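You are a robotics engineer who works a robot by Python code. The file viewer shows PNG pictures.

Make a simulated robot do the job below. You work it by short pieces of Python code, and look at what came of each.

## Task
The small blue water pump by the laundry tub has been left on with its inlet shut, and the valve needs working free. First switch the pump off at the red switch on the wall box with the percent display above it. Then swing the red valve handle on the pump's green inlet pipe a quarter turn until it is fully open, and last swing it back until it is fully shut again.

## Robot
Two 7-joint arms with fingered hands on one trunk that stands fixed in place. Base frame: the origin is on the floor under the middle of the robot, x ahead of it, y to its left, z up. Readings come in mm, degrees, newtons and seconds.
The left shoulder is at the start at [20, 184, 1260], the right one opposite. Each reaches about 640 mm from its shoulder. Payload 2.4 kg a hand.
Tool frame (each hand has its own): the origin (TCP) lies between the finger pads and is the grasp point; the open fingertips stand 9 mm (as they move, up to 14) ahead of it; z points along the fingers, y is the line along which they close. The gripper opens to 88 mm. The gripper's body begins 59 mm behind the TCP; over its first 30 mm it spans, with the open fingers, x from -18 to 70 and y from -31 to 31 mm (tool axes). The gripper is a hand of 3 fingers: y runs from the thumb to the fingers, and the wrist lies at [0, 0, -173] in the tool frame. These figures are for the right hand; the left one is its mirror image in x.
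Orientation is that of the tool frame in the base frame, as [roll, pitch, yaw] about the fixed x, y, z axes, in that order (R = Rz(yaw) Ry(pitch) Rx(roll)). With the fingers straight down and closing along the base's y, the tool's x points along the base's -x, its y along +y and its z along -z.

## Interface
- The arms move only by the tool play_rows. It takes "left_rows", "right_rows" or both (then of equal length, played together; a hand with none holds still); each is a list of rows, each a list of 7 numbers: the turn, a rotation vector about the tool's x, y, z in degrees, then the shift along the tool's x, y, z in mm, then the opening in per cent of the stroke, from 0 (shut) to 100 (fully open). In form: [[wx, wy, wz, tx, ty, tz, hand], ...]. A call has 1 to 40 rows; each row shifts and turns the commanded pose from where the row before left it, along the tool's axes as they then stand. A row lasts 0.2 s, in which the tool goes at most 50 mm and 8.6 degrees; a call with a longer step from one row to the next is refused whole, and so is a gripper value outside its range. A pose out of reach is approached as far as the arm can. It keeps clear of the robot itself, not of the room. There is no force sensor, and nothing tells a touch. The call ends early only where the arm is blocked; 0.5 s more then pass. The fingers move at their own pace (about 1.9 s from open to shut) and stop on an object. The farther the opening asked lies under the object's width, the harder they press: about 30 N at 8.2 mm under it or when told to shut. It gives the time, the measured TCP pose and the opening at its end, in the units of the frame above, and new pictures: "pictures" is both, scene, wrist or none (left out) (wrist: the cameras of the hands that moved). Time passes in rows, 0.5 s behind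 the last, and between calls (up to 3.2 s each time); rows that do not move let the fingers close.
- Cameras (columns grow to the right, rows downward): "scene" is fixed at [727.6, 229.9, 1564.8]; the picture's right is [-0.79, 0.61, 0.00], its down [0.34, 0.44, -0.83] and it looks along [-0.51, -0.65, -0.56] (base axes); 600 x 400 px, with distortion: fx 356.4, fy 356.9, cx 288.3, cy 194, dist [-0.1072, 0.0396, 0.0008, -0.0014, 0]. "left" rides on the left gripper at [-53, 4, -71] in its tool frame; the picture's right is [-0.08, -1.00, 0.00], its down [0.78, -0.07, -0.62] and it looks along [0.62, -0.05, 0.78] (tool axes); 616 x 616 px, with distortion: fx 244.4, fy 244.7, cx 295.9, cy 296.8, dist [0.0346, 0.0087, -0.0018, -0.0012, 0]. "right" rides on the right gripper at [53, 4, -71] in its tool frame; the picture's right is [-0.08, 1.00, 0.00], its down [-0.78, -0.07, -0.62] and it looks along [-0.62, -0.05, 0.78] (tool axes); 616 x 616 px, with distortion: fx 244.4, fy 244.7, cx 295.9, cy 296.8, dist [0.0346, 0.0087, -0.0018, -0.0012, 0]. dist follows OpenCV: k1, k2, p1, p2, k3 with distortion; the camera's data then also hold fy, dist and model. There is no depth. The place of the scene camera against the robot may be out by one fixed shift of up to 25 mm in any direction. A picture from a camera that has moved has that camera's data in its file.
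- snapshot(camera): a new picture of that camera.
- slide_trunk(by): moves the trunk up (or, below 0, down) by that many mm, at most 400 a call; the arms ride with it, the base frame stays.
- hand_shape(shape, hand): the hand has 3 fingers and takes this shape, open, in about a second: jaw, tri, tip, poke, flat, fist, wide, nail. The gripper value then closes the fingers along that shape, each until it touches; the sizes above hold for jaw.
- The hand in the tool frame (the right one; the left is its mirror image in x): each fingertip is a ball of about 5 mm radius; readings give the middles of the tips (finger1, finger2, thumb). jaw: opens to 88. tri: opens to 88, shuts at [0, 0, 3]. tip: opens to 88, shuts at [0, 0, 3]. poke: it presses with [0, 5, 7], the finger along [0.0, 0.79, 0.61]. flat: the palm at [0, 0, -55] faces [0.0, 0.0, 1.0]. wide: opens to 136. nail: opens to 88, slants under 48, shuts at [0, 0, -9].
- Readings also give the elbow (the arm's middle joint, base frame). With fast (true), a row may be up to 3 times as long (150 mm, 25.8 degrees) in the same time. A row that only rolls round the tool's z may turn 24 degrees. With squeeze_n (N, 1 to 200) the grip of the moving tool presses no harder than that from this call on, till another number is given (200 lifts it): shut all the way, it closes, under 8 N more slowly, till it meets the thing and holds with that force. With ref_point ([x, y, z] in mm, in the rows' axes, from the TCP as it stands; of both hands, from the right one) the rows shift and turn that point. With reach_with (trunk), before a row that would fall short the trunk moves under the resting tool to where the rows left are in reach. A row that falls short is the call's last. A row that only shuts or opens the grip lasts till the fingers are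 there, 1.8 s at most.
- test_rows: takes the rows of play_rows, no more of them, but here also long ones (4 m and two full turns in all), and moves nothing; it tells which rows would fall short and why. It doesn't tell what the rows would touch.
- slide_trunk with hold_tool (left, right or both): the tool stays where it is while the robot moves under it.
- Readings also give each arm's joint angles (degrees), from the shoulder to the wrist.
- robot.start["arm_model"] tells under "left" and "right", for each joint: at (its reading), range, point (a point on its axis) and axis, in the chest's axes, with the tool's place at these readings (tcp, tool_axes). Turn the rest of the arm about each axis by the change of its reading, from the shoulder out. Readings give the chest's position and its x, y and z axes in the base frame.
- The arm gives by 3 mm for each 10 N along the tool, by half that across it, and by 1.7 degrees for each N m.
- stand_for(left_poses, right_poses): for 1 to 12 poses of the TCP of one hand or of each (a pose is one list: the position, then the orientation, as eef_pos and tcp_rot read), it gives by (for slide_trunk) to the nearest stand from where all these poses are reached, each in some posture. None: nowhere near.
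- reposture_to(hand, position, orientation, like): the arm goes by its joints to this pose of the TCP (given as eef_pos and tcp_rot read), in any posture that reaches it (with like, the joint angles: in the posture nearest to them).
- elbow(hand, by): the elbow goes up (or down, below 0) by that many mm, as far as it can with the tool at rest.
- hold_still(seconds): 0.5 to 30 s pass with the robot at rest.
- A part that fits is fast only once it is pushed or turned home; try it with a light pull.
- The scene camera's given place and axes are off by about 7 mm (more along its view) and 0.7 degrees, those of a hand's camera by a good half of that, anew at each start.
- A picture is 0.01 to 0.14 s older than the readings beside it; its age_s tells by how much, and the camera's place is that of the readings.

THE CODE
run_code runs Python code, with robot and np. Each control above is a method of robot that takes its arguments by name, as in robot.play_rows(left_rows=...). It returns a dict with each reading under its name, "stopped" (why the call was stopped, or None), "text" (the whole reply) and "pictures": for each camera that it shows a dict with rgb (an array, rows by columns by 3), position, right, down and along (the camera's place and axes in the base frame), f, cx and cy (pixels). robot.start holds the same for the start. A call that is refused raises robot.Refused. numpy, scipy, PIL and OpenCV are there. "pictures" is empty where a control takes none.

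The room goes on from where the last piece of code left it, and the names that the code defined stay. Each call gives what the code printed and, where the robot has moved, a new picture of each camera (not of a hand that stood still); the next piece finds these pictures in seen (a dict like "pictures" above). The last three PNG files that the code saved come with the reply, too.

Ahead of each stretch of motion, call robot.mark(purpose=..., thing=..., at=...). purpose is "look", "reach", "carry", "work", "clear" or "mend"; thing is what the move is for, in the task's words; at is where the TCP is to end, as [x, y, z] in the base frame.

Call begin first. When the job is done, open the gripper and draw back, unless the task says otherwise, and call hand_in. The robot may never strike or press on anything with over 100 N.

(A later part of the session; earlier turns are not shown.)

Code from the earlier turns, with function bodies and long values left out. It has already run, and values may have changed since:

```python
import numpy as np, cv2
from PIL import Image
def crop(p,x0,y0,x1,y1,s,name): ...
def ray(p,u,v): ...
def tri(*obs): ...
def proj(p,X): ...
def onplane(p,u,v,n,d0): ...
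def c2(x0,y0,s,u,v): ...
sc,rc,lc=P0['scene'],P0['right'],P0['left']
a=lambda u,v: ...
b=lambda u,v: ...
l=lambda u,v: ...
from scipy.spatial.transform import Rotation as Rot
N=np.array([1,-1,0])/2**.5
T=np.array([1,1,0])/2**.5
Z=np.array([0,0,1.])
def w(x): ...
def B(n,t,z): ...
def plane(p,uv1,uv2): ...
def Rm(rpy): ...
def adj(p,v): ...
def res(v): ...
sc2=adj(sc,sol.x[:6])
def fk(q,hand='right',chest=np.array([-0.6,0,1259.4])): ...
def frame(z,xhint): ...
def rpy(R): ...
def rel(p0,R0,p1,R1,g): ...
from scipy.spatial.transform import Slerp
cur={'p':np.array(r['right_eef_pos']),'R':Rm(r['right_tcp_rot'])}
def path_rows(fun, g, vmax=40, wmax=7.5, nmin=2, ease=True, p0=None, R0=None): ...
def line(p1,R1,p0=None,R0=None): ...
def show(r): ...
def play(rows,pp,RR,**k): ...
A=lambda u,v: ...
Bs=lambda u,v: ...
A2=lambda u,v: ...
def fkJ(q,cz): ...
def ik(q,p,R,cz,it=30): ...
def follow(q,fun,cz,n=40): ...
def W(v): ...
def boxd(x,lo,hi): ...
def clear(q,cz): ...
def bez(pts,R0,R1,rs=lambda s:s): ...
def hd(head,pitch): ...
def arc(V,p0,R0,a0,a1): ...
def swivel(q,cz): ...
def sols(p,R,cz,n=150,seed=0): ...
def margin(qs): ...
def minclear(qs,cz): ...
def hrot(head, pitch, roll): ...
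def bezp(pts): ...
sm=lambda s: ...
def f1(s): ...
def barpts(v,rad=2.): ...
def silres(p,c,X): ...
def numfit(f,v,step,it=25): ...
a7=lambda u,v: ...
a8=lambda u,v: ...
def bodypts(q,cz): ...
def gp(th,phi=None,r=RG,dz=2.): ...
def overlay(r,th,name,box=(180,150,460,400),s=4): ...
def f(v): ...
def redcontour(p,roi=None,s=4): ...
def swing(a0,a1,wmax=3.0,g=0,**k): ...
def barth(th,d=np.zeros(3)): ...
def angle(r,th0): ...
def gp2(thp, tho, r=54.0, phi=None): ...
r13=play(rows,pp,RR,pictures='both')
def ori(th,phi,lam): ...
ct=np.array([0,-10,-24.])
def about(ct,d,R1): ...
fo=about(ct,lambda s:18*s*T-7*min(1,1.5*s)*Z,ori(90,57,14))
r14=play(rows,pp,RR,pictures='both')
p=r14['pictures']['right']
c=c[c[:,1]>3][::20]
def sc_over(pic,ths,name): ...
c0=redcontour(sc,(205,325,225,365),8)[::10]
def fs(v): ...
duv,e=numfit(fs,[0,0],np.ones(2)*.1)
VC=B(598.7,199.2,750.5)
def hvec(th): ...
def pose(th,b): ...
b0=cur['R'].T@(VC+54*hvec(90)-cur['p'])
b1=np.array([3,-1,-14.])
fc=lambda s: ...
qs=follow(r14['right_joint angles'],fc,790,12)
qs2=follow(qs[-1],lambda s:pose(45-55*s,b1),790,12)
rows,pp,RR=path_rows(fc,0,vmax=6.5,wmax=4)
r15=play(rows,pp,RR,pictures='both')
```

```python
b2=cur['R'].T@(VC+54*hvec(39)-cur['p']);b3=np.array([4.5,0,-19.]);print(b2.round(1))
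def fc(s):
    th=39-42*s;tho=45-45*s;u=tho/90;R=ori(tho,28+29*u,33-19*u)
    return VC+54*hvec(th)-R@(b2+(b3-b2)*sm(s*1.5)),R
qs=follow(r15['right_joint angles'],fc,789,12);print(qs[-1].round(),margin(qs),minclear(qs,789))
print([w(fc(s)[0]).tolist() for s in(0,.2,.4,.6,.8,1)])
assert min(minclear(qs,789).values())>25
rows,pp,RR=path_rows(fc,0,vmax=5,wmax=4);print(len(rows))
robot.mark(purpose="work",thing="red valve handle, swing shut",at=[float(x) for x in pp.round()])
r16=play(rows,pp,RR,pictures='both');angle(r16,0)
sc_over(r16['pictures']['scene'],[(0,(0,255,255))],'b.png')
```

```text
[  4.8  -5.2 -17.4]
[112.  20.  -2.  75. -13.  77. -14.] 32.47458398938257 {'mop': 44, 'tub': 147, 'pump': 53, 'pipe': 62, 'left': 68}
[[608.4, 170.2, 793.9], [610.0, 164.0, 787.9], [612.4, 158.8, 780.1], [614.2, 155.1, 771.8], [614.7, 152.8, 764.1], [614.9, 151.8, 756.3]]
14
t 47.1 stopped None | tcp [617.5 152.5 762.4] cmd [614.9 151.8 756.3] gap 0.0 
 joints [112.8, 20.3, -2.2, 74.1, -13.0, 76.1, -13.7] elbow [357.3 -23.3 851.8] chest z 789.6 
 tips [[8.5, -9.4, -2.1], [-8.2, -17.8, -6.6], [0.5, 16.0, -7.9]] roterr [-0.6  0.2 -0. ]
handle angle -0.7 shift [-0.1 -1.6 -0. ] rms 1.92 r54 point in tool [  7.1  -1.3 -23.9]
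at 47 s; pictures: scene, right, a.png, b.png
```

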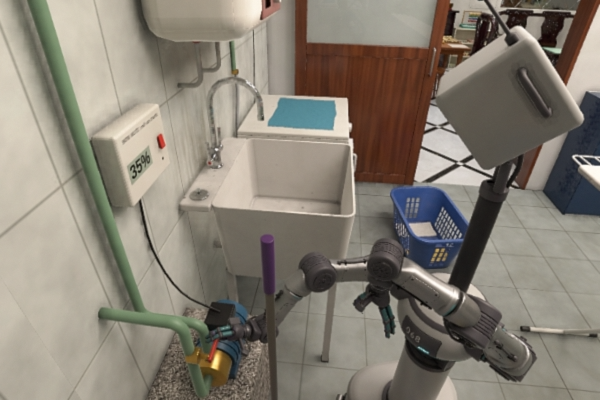

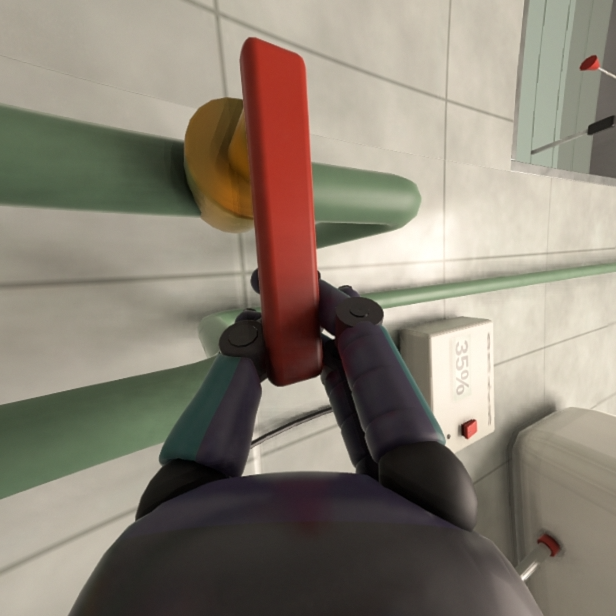

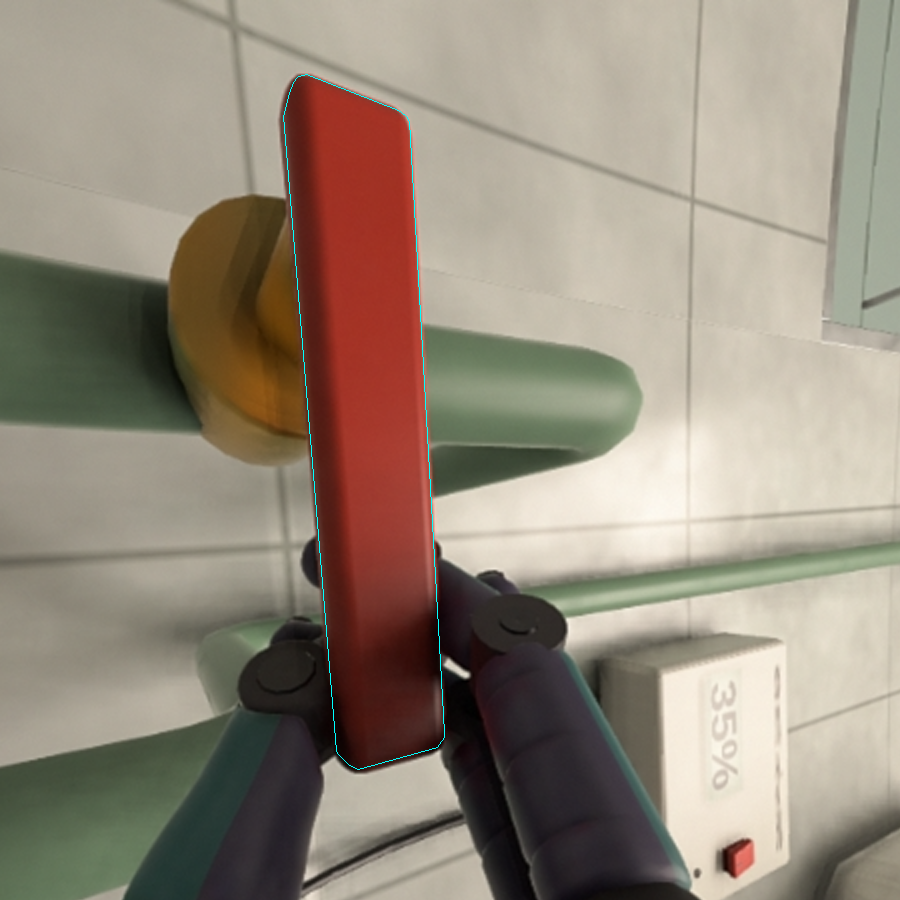

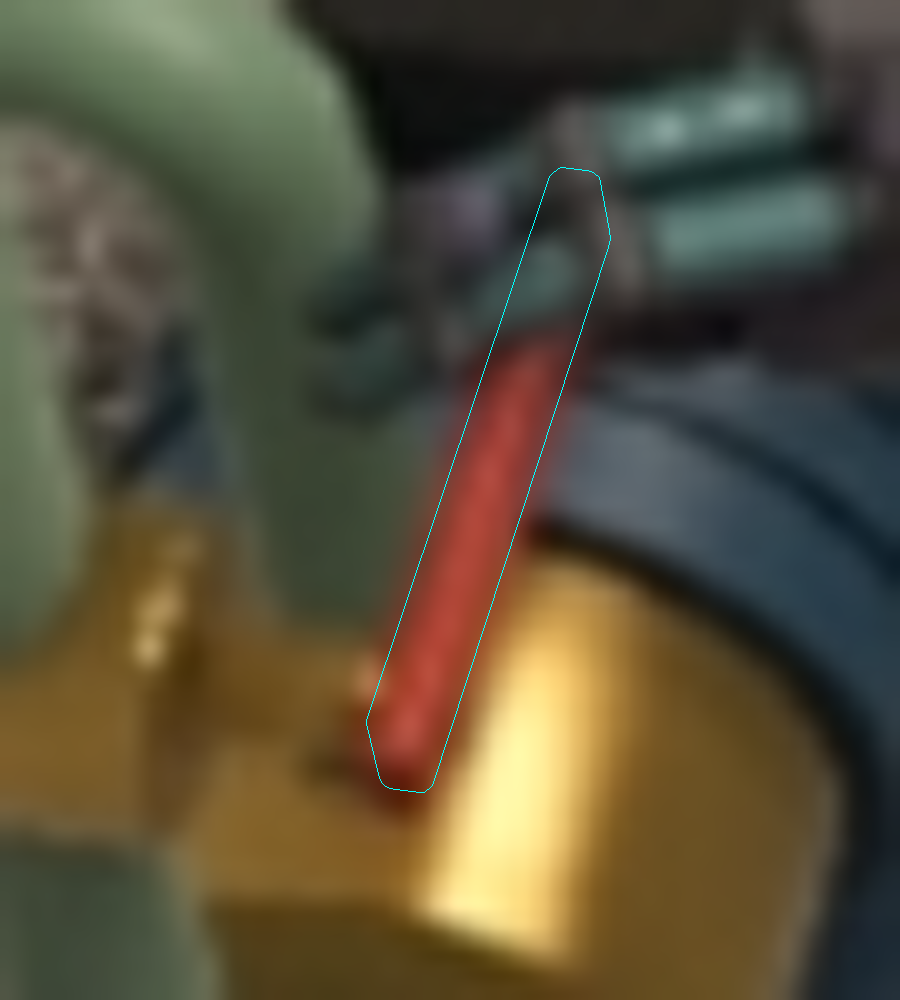

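```python
d=cur['R'][:,2]+0.8*T;d/=np.linalg.norm(d)
pe=B(550,55,745)
fr=bez([cur['p'],cur['p']-65*d,pe],cur['R'],hrot(48,10,180),lambda s:sm((s-.25)/.75))
qs=follow(r16['right_joint angles'],fr,789,16);print(qs[-1].round(),margin(qs),minclear(qs,789))
for s in np.linspace(0,.6,7):
    p,R=fr(s);print(round(s,1),(R.T@(VC+70*hvec(0)-p)).round(0),(R.T@(VC+45*hvec(0)-p)).round(0))
assert min(minclear(qs,789).values())>25
robot.mark(purpose="clear",thing="red valve handle",at=[float(x) for x in pe.round()])
rows,pp,RR=path_rows(fr,lambda s:60+40*sm((s-.3)/.6),vmax=16,wmax=5)
r17=play([[0,0,0,0,0,0,60]]+rows,pp,RR,pictures='both');angle(r17,0)
sc_over(r17['pictures']['scene'],[(0,(0,255,255))],'b.png')
a_=r17['pictures']['scene']['rgb'];Image.fromarray(np.hstack([sc['rgb'][90:400,80:320],a_[90:400,80:320]])).resize((1440,930),Image.BICUBIC).save('c.png')
```

```text
[137.  32. -22. 111. -41.  83.   7.] 28.599955991914058 {'mop': 43, 'tub': 119, 'pump': 53, 'pipe': 65, 'left': 104}
0.0 [-10.   2. -27.] [ 11.   2. -13.]
0.1 [ -4.   2. -15.] [17.  2. -1.]
0.2 [ 1.  2. -4.] [22.  2. 10.]
0.3 [6. 1. 8.] [27.  1. 21.]
0.4 [11. -1. 19.] [31. -1. 33.]
0.5 [14. -2. 30.] [34. -3. 45.]
0.6 [16. -4. 42.] [35. -6. 58.]
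t 52.0 stopped None | tcp [549.   57.  744.6] cmd [550.  55. 745.] gap 88.1 
 joints [136.6, 31.4, -22.0, 111.3, -41.1, 83.7, 6.9] elbow [ 348.  -101.2  917.9] chest z 789.6 
 tips [[8.0, 48.1, 4.1], [-8.1, 48.9, 4.5], [-0.2, -49.2, 3.4]] roterr [-0.1  0.1 -0.2]
handle angle -0.6 shift [-0.2 -0.   1.9] rms 0.45 r54 point in tool [ 24.3 -10.1  98.8]
at 52 s; pictures: scene, right, a.png, b.png, c.png
```

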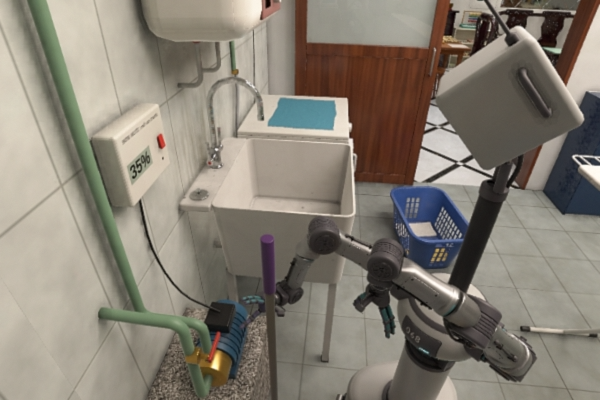

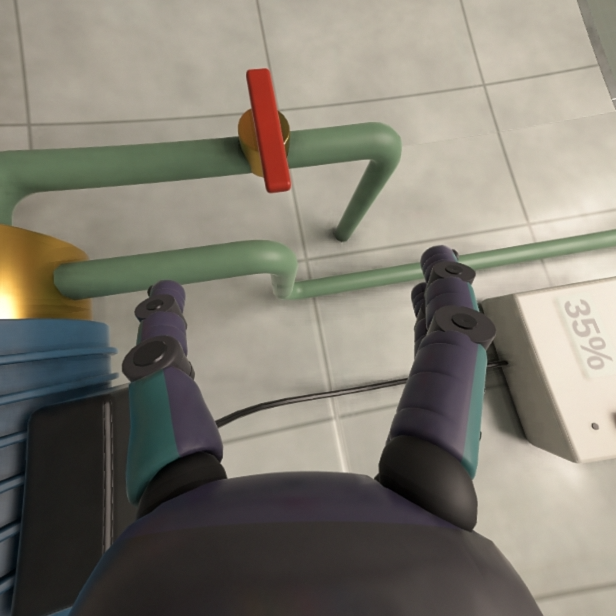

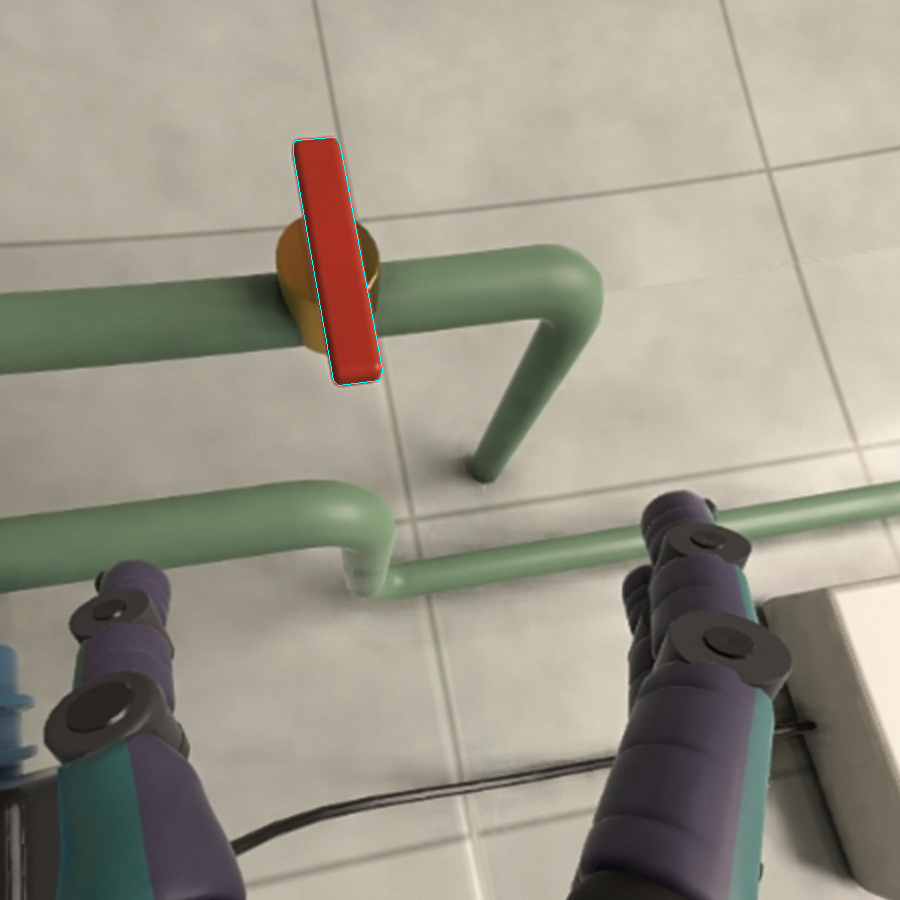

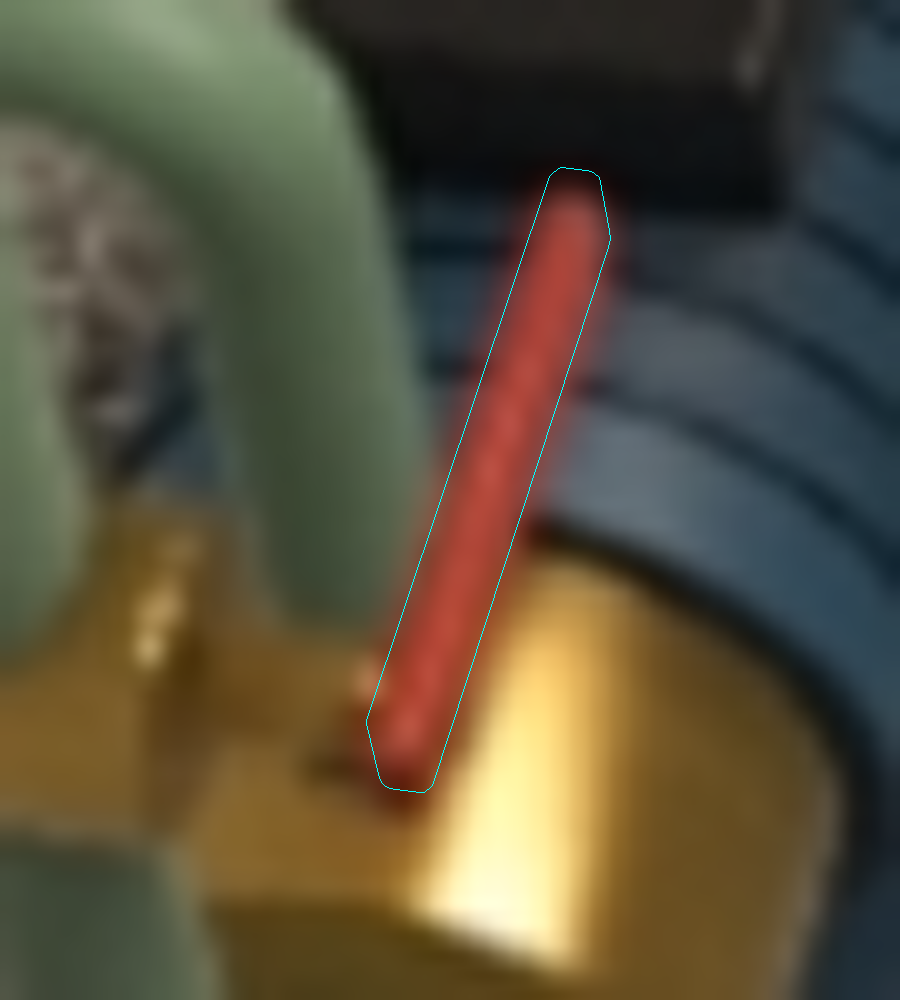

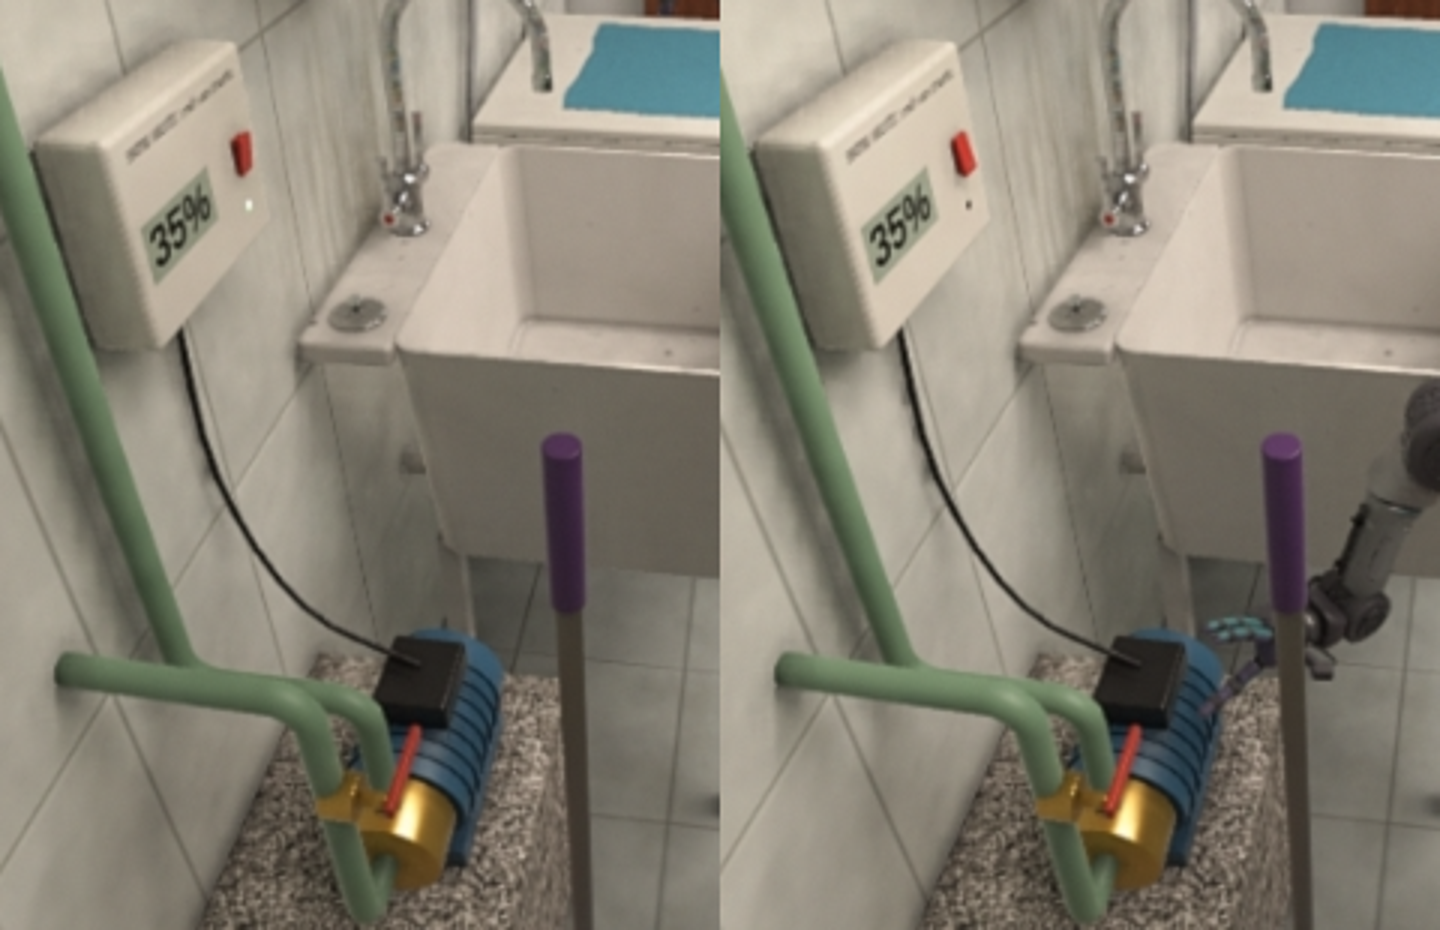

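Request:
hand_in()

```text
Handed in.
```

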